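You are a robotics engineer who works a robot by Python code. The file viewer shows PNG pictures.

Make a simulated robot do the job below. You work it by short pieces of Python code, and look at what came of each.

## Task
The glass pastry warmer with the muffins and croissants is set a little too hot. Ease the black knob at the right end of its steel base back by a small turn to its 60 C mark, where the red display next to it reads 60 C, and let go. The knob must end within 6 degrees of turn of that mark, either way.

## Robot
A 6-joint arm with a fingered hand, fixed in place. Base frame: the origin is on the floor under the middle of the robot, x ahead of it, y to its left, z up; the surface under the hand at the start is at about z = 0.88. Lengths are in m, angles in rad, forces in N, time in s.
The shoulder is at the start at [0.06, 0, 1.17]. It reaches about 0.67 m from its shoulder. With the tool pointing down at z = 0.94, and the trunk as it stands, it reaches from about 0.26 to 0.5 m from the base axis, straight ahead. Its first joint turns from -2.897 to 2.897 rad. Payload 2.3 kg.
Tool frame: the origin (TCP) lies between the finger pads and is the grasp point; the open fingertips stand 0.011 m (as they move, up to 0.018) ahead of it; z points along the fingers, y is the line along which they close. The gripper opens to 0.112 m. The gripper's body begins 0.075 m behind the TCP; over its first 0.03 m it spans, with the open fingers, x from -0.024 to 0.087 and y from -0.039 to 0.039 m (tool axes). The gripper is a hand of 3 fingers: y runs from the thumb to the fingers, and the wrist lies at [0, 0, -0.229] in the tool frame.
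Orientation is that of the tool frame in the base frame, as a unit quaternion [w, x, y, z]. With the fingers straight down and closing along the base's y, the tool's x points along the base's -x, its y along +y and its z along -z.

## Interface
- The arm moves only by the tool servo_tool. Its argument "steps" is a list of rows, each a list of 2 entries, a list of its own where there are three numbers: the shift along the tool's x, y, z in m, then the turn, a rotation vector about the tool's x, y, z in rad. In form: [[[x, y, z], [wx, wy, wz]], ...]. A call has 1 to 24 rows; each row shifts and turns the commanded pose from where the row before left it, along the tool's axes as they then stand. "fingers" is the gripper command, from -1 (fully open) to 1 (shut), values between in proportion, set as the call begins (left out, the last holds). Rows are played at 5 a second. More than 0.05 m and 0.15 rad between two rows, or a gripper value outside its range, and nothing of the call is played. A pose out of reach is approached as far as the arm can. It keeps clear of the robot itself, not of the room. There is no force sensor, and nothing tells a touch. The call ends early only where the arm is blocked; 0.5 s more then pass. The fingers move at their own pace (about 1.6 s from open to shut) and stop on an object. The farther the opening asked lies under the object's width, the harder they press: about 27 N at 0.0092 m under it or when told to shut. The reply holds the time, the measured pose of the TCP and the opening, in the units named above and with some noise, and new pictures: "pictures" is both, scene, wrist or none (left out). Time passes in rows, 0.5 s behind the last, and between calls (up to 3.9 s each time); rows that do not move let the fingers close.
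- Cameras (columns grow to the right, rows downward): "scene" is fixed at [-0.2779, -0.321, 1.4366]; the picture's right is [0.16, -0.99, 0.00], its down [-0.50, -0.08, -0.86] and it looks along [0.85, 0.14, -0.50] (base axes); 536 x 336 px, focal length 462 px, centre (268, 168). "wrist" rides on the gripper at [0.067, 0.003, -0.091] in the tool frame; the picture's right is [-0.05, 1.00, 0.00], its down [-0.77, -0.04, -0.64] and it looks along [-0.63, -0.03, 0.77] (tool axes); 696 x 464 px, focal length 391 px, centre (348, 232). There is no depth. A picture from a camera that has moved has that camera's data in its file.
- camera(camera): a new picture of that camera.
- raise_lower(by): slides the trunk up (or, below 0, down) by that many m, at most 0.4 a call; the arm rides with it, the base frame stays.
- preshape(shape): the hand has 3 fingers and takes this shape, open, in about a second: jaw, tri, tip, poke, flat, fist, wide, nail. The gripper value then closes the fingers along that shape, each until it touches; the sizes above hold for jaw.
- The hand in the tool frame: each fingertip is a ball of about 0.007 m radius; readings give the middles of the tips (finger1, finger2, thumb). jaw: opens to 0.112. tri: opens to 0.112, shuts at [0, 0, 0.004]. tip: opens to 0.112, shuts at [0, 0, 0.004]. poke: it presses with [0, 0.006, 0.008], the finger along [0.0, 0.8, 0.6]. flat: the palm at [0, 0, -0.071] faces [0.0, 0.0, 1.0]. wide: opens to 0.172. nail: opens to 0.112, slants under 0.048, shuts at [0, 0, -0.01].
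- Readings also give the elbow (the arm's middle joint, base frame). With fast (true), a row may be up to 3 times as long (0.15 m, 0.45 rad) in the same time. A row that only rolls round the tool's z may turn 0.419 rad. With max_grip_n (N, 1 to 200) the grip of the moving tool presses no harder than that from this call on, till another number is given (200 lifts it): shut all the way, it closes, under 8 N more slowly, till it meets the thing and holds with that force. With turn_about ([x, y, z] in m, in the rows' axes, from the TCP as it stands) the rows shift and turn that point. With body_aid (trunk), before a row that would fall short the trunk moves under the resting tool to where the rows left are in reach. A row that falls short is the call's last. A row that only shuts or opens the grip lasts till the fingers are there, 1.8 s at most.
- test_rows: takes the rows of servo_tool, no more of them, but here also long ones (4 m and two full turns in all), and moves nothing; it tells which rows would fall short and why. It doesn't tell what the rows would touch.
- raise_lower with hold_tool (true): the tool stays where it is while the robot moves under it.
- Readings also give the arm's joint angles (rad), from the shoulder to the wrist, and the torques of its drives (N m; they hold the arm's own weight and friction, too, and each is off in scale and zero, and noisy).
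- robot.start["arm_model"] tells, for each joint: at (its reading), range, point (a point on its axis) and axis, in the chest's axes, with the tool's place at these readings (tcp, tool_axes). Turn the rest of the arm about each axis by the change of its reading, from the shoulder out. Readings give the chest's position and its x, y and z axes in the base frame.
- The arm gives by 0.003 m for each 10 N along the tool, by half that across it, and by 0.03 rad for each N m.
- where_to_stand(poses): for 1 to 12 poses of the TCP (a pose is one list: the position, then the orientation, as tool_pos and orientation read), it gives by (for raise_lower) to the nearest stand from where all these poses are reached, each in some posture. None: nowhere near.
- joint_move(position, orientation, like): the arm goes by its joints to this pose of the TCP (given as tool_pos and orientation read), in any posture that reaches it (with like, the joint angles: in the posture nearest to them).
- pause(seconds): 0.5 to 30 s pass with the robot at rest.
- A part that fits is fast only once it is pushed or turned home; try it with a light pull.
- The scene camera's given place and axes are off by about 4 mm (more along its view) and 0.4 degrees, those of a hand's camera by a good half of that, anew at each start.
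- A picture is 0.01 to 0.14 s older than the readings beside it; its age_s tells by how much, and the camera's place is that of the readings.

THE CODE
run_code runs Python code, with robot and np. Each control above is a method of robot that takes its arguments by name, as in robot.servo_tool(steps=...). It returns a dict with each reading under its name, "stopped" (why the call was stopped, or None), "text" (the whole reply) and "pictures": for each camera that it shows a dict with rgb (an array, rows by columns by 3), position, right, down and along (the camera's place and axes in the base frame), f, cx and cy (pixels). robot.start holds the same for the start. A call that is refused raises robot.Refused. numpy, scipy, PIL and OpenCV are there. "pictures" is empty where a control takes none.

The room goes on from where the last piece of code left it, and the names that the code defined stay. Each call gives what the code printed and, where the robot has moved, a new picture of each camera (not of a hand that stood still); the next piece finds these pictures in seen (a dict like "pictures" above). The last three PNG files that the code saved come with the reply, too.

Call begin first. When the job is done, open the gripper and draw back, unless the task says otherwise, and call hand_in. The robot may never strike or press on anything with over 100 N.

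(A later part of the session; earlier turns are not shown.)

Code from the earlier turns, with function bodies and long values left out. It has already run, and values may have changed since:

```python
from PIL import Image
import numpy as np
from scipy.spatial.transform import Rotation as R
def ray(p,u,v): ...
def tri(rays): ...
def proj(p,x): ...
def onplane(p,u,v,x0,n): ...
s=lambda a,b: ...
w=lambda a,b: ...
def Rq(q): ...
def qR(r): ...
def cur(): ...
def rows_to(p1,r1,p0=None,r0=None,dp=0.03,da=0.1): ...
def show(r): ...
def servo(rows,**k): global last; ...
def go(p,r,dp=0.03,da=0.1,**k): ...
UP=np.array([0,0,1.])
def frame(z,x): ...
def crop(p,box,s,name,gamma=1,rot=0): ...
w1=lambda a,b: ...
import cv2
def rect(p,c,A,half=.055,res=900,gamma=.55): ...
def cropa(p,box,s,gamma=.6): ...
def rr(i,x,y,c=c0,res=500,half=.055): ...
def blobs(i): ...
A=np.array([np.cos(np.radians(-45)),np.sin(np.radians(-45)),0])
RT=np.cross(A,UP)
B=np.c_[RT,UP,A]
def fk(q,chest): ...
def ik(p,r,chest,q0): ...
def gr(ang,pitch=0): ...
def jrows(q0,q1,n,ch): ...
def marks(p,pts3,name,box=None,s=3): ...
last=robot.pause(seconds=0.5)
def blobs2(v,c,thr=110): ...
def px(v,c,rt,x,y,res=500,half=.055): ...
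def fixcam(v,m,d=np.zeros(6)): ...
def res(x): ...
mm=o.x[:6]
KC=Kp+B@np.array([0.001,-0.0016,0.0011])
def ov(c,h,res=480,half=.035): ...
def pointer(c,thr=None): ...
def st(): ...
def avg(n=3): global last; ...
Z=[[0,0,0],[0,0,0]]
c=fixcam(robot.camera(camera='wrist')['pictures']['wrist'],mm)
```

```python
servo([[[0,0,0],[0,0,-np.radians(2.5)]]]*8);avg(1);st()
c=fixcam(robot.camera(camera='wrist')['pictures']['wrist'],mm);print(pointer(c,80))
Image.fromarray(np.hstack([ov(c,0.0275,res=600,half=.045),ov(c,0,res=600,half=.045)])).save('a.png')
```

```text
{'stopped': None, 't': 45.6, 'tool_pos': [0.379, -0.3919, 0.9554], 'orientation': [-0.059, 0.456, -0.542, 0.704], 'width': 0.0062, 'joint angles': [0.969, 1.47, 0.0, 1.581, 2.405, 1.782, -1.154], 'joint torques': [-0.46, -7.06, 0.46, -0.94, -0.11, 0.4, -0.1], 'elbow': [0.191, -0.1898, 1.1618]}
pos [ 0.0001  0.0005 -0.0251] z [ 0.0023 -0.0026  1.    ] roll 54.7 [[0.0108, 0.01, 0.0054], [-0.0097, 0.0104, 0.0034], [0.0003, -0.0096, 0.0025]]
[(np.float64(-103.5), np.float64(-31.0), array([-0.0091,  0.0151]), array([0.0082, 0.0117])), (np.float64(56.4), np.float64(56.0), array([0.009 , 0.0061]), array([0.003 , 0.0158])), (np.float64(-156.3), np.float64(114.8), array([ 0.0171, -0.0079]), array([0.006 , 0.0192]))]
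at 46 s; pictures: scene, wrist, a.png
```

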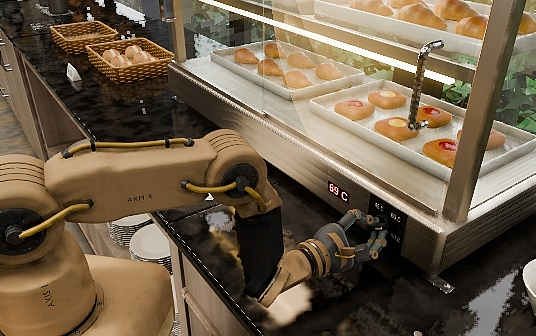

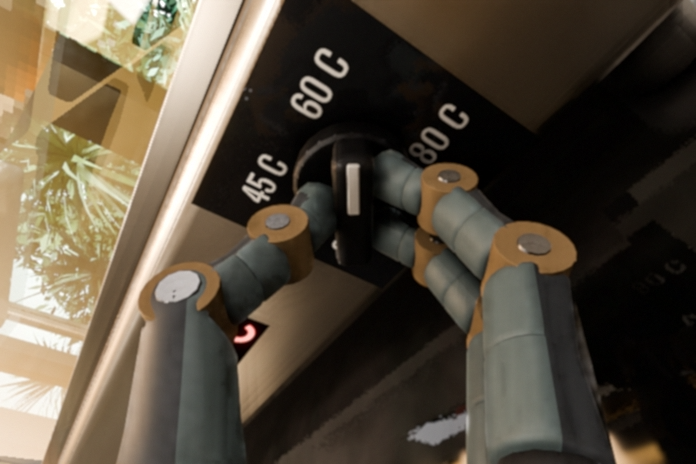

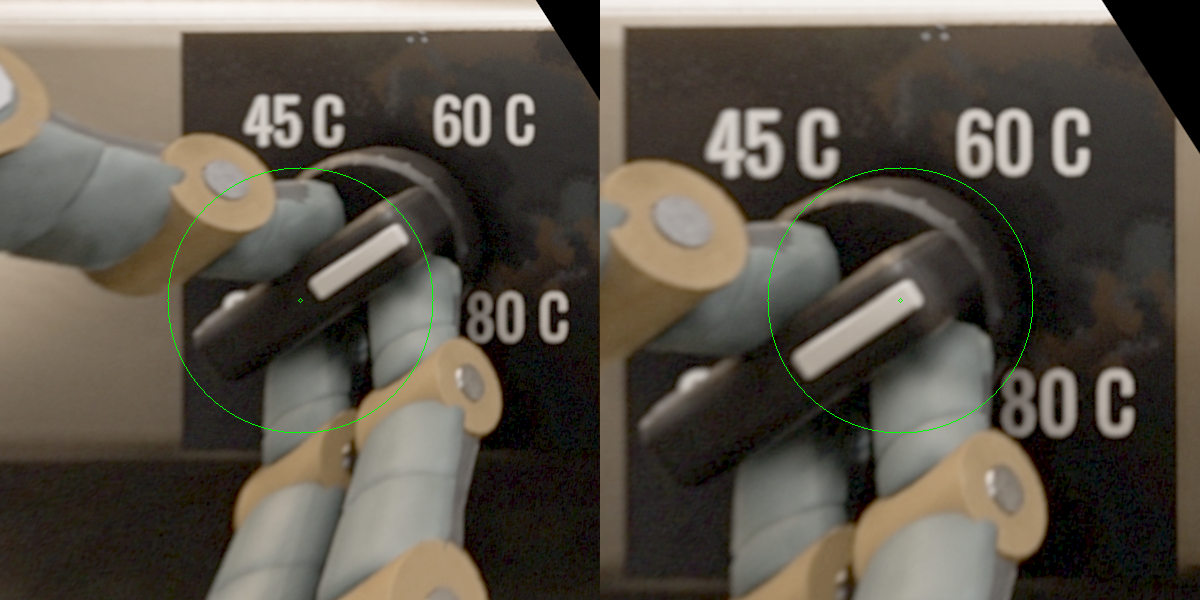

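```python
servo([[[0,0,0],[0,0,-np.radians(16.5/8)]]]*8);avg(1);st()
c=fixcam(robot.camera(camera='wrist')['pictures']['wrist'],mm);print(pointer(c,80))
Image.fromarray(np.hstack([ov(c,0.0275,res=600,half=.045),ov(c,0,res=600,half=.045)])).save('a.png')
def watch(n,dt,name):
    global last
    ims=[]
    for i in range(n):
        last=robot.pause(seconds=dt)
        p=robot.camera(camera='scene')['pictures']['scene'];im=cropa(p,(320,175,360,208),6,.9).copy()
        cv2.putText(im,str(last['t']),(5,190),0,.7,(0,255,0),2);ims.append(im)
    Image.fromarray(np.vstack([np.hstack(ims[i:i+4]) for i in range(0,n,4)])).save(name)
watch(8,1.5,'b.png')
```

```text
{'stopped': None, 't': 48.0, 'tool_pos': [0.3789, -0.3919, 0.9553], 'orientation': [0.04, 0.532, -0.468, 0.705], 'width': 0.0063, 'joint angles': [0.976, 1.47, 0.0, 1.578, 2.391, 1.778, -1.44], 'joint torques': [-0.28, -7.14, 0.39, -1.38, -0.29, 0.4, -0.13], 'elbow': [0.1893, -0.1925, 1.1612]}
pos [ 0.0002  0.0003 -0.0251] z [-0.0052 -0.0033  1.    ] roll 38.2 [[0.0096, 0.01, 0.0038], [-0.0097, 0.0104, 0.0034], [0.0003, -0.0096, 0.0025]]
[(np.float64(-105.9), np.float64(-46.2), array([-0.0114,  0.0109]), array([0.0088, 0.0187])), (np.float64(39.9), np.float64(46.5), array([0.0071, 0.0067]), array([0.0033, 0.0164])), (np.float64(7.5), np.float64(96.5), array([ 0.0183, -0.0021]), array([0.0062, 0.0213])), (np.float64(169.1), np.float64(157.2), array([ 0.0067, -0.016 ]), array([0.0051, 0.0096]))]
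at 60 s; pictures: scene, wrist, a.png, b.png
```

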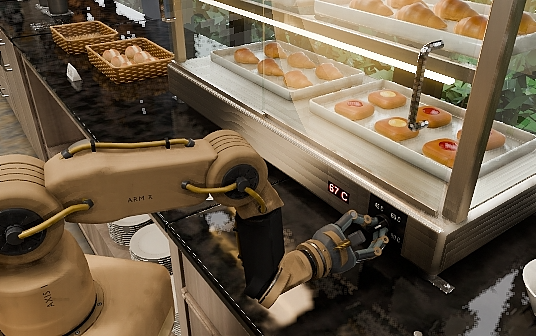

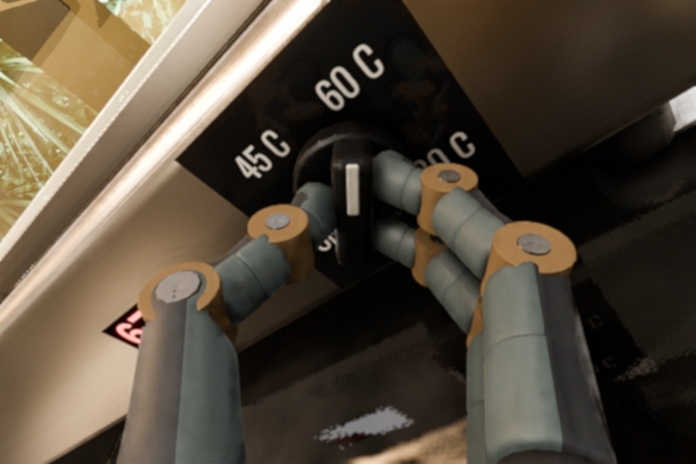

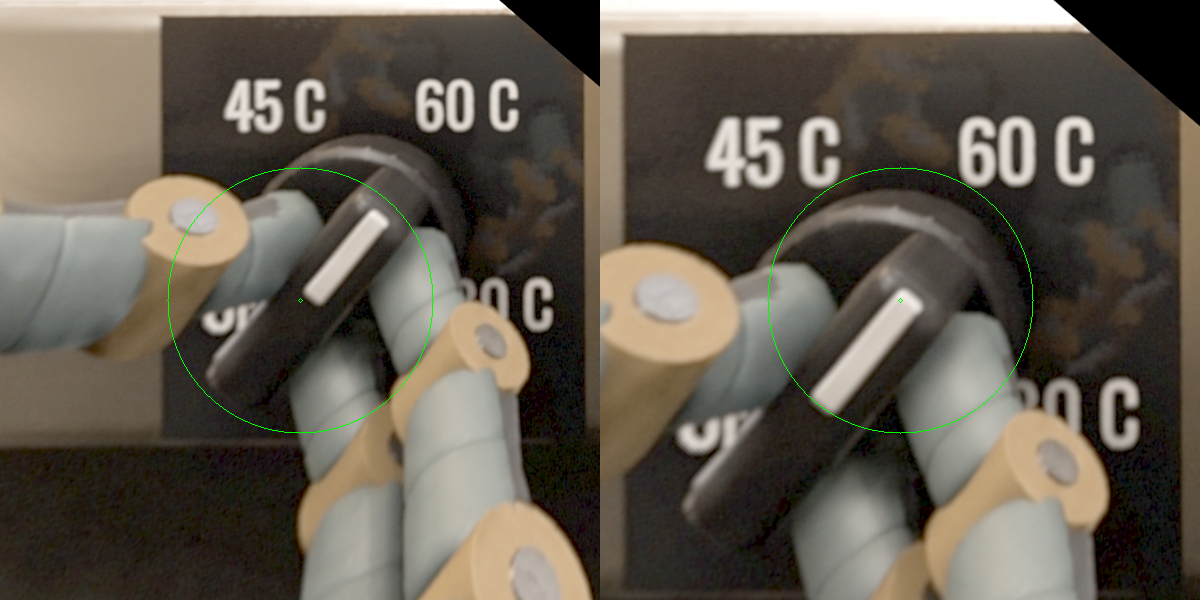

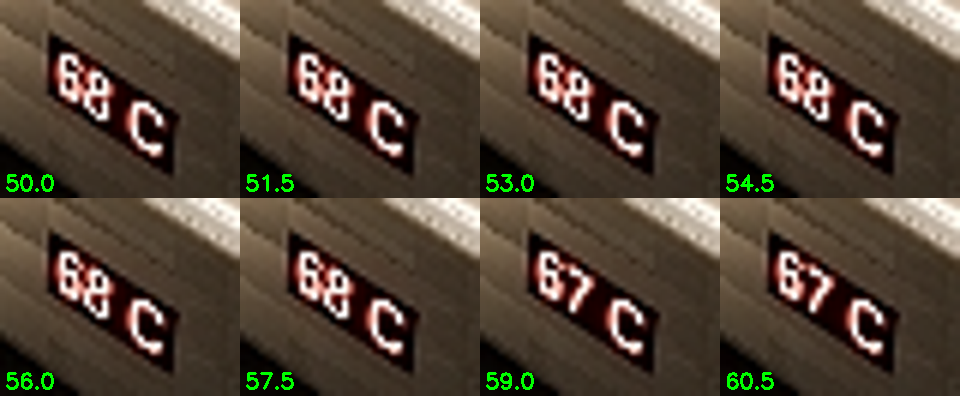

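```python
servo([Z]*6,fingers=0.35);print(last['width'])
if last['width']>0.03:
    servo([[[0,0,-0.008],[0,0,0]]]*6);avg(1);st()
c=fixcam(robot.camera(camera='wrist')['pictures']['wrist'],mm);print(pointer(c,100))
Image.fromarray(np.hstack([ov(c,0.0275,res=600,half=.045),ov(c,0,res=600,half=.045)])).save('a.png')
watch(12,6,'b.png')
```

```text
{'stopped': None, 't': 62.8, 'tool_pos': [0.3792, -0.3913, 0.9554], 'orientation': [0.04, 0.532, -0.468, 0.705], 'width': 0.0344, 'joint angles': [0.976, 1.47, 0.0, 1.581, 2.389, 1.78, -1.442], 'joint torques': [-0.06, -6.49, 0.34, -1.07, -0.03, 0.38, -0.03], 'elbow': [0.1893, -0.1925, 1.1612]}
0.0344
{'stopped': None, 't': 64.4, 'tool_pos': [0.3442, -0.3587, 0.955], 'orientation': [0.04, 0.532, -0.468, 0.705], 'width': 0.0344, 'joint angles': [1.016, 1.44, 0.0, 1.836, 2.189, 2.094, -1.651], 'joint torques': [0.0, -5.57, 0.41, -0.78, -0.09, 0.3, 0.01], 'elbow': [0.1815, -0.1966, 1.1684]}
pos [ 0.0012  0.     -0.0729] z [-0.0083 -0.0025  1.    ] roll 38.0 [[0.0096, 0.0245, 0.0049], [-0.0094, 0.0247, 0.0049], [0.0001, -0.026, 0.0045]]
[(np.float64(39.2), np.float64(39.7), array([0.0063, 0.0075]), array([0.0033, 0.0159]))]
at 137 s; pictures: scene, wrist, a.png, b.png
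```

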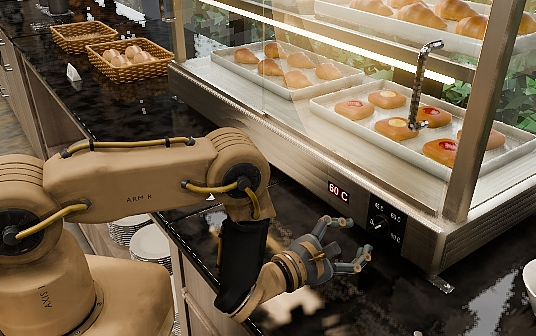

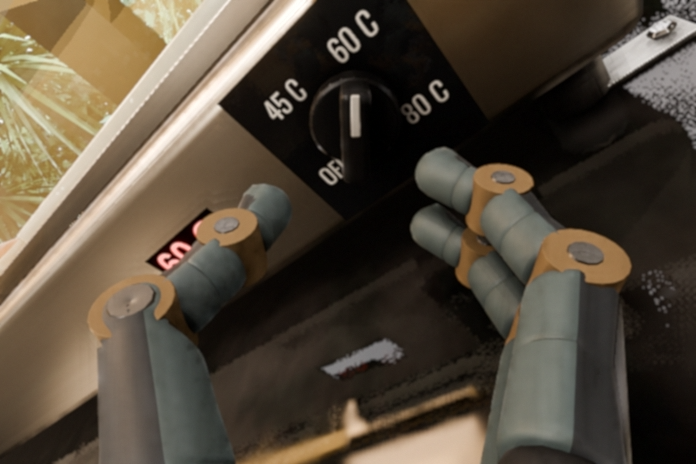

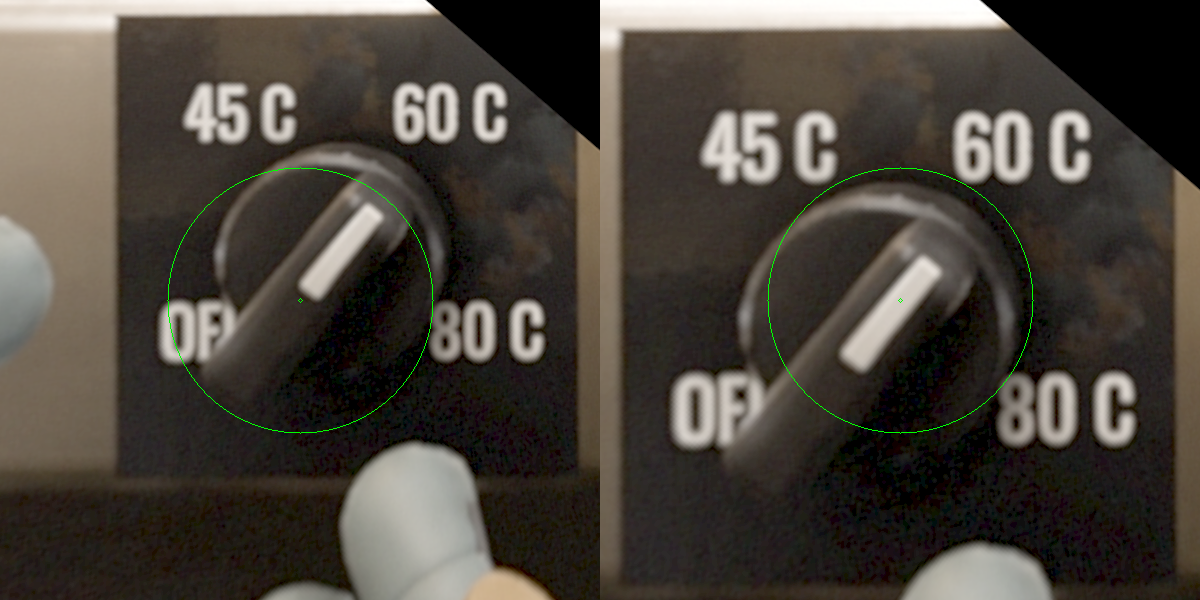

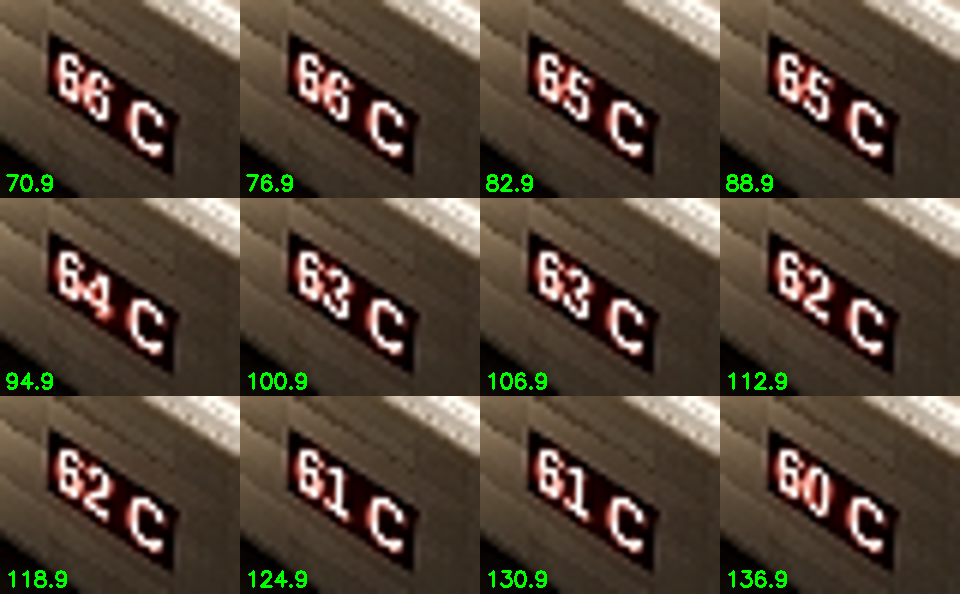

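```python
p,r=cur()
r2=R.from_rotvec(-RT*np.radians(20))*r
print(r2.apply([0,0,1])@B)
rows=rows_to(KC-A*0.13+UP*0.06,r2,dp=0.012,da=.05)
tx=robot.test_rows(steps=rows)['text'];print(tx)
if tx.startswith('every') and r2.apply([0,0,1])[2]<0:
    servo(rows);servo([Z]*6,fingers=-1);st()
watch(16,5,'b.png')
c=fixcam(robot.camera(camera='wrist')['pictures']['wrist'],mm);print(pointer(c,100))
Image.fromarray(ov(c,0.0275,res=600,half=.045)).save('a.png')
```

```text
[-0.0083 -0.3443  0.9388]
every row is in reach
fingertips at the last pose, as now bent (base frame): [[0.288, -0.337, 1.006], [0.294, -0.324, 0.992], [0.326, -0.309, 1.029]]
{'stopped': None, 't': 138.7, 'tool_pos': [0.3052, -0.3173, 1.0161], 'orientation': [0.033, 0.611, -0.544, 0.574], 'width': 0.0344, 'joint angles': [1.056, 0.808, 0.0, 2.454, 2.405, 1.599, -1.41], 'joint torques': [0.34, -5.34, 0.34, -0.23, -0.1, 0.45, -0.07], 'elbow': [0.153, -0.1607, 1.3059]}
{'stopped': None, 't': 141.1, 'tool_pos': [0.3054, -0.3177, 1.0161], 'orientation': [0.033, 0.611, -0.544, 0.574], 'width': 0.112, 'joint angles': [1.056, 0.81, 0.0, 2.454, 2.402, 1.602, -1.412], 'joint torques': [-0.13, -5.03, 0.39, -0.55, -0.06, 0.37, -0.03], 'elbow': [0.153, -0.1607, 1.3059]}
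pos [-0.0002  0.0611 -0.1296] z [-0.0005 -0.3388  0.9409] roll 40.1 [[0.0106, 0.0631, 0.0053], [-0.0102, 0.0637, 0.0058], [0.0011, -0.064, 0.0035]]
[(np.float64(39.1), np.float64(45.6), array([0.0069, 0.0068]), array([0.0037, 0.0165]))]
at 221 s; pictures: scene, wrist, b.png, a.png
```

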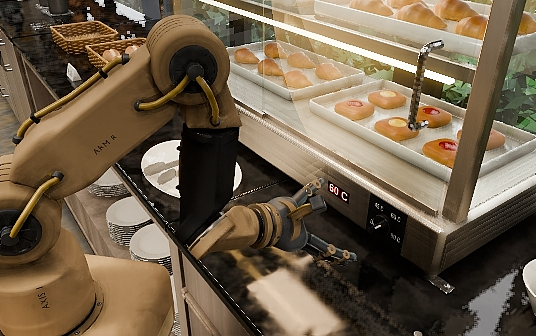

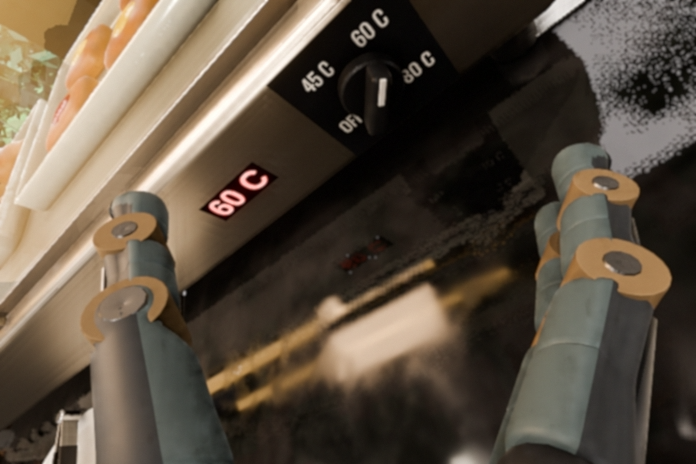

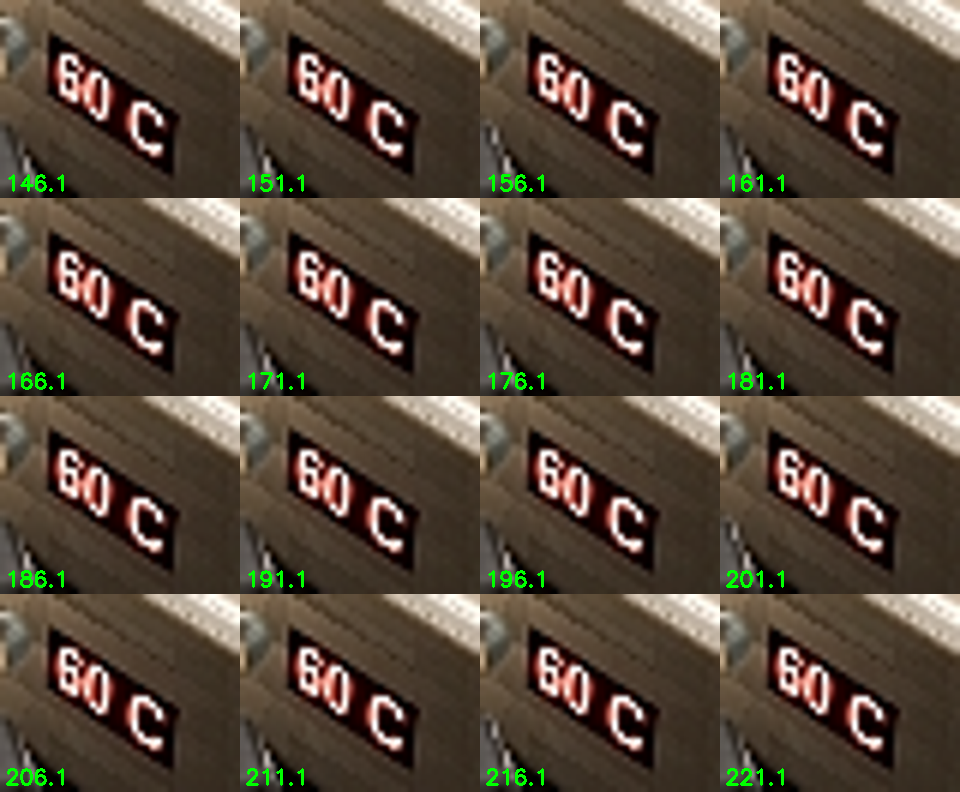

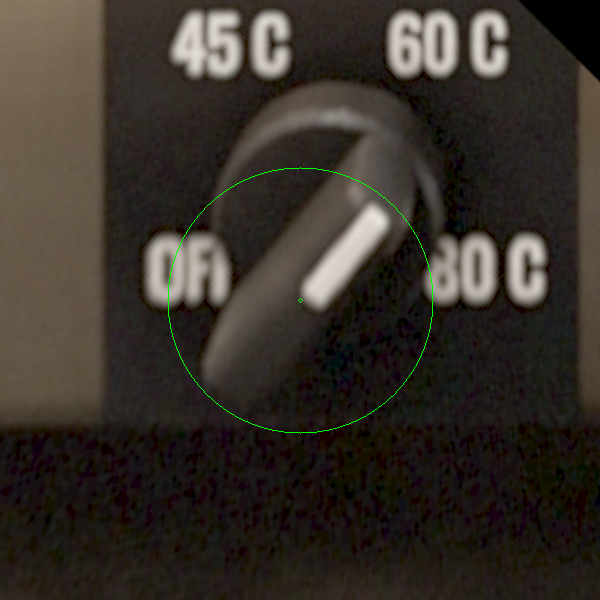

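Request:
hand_in()

```text
Handed in.
```

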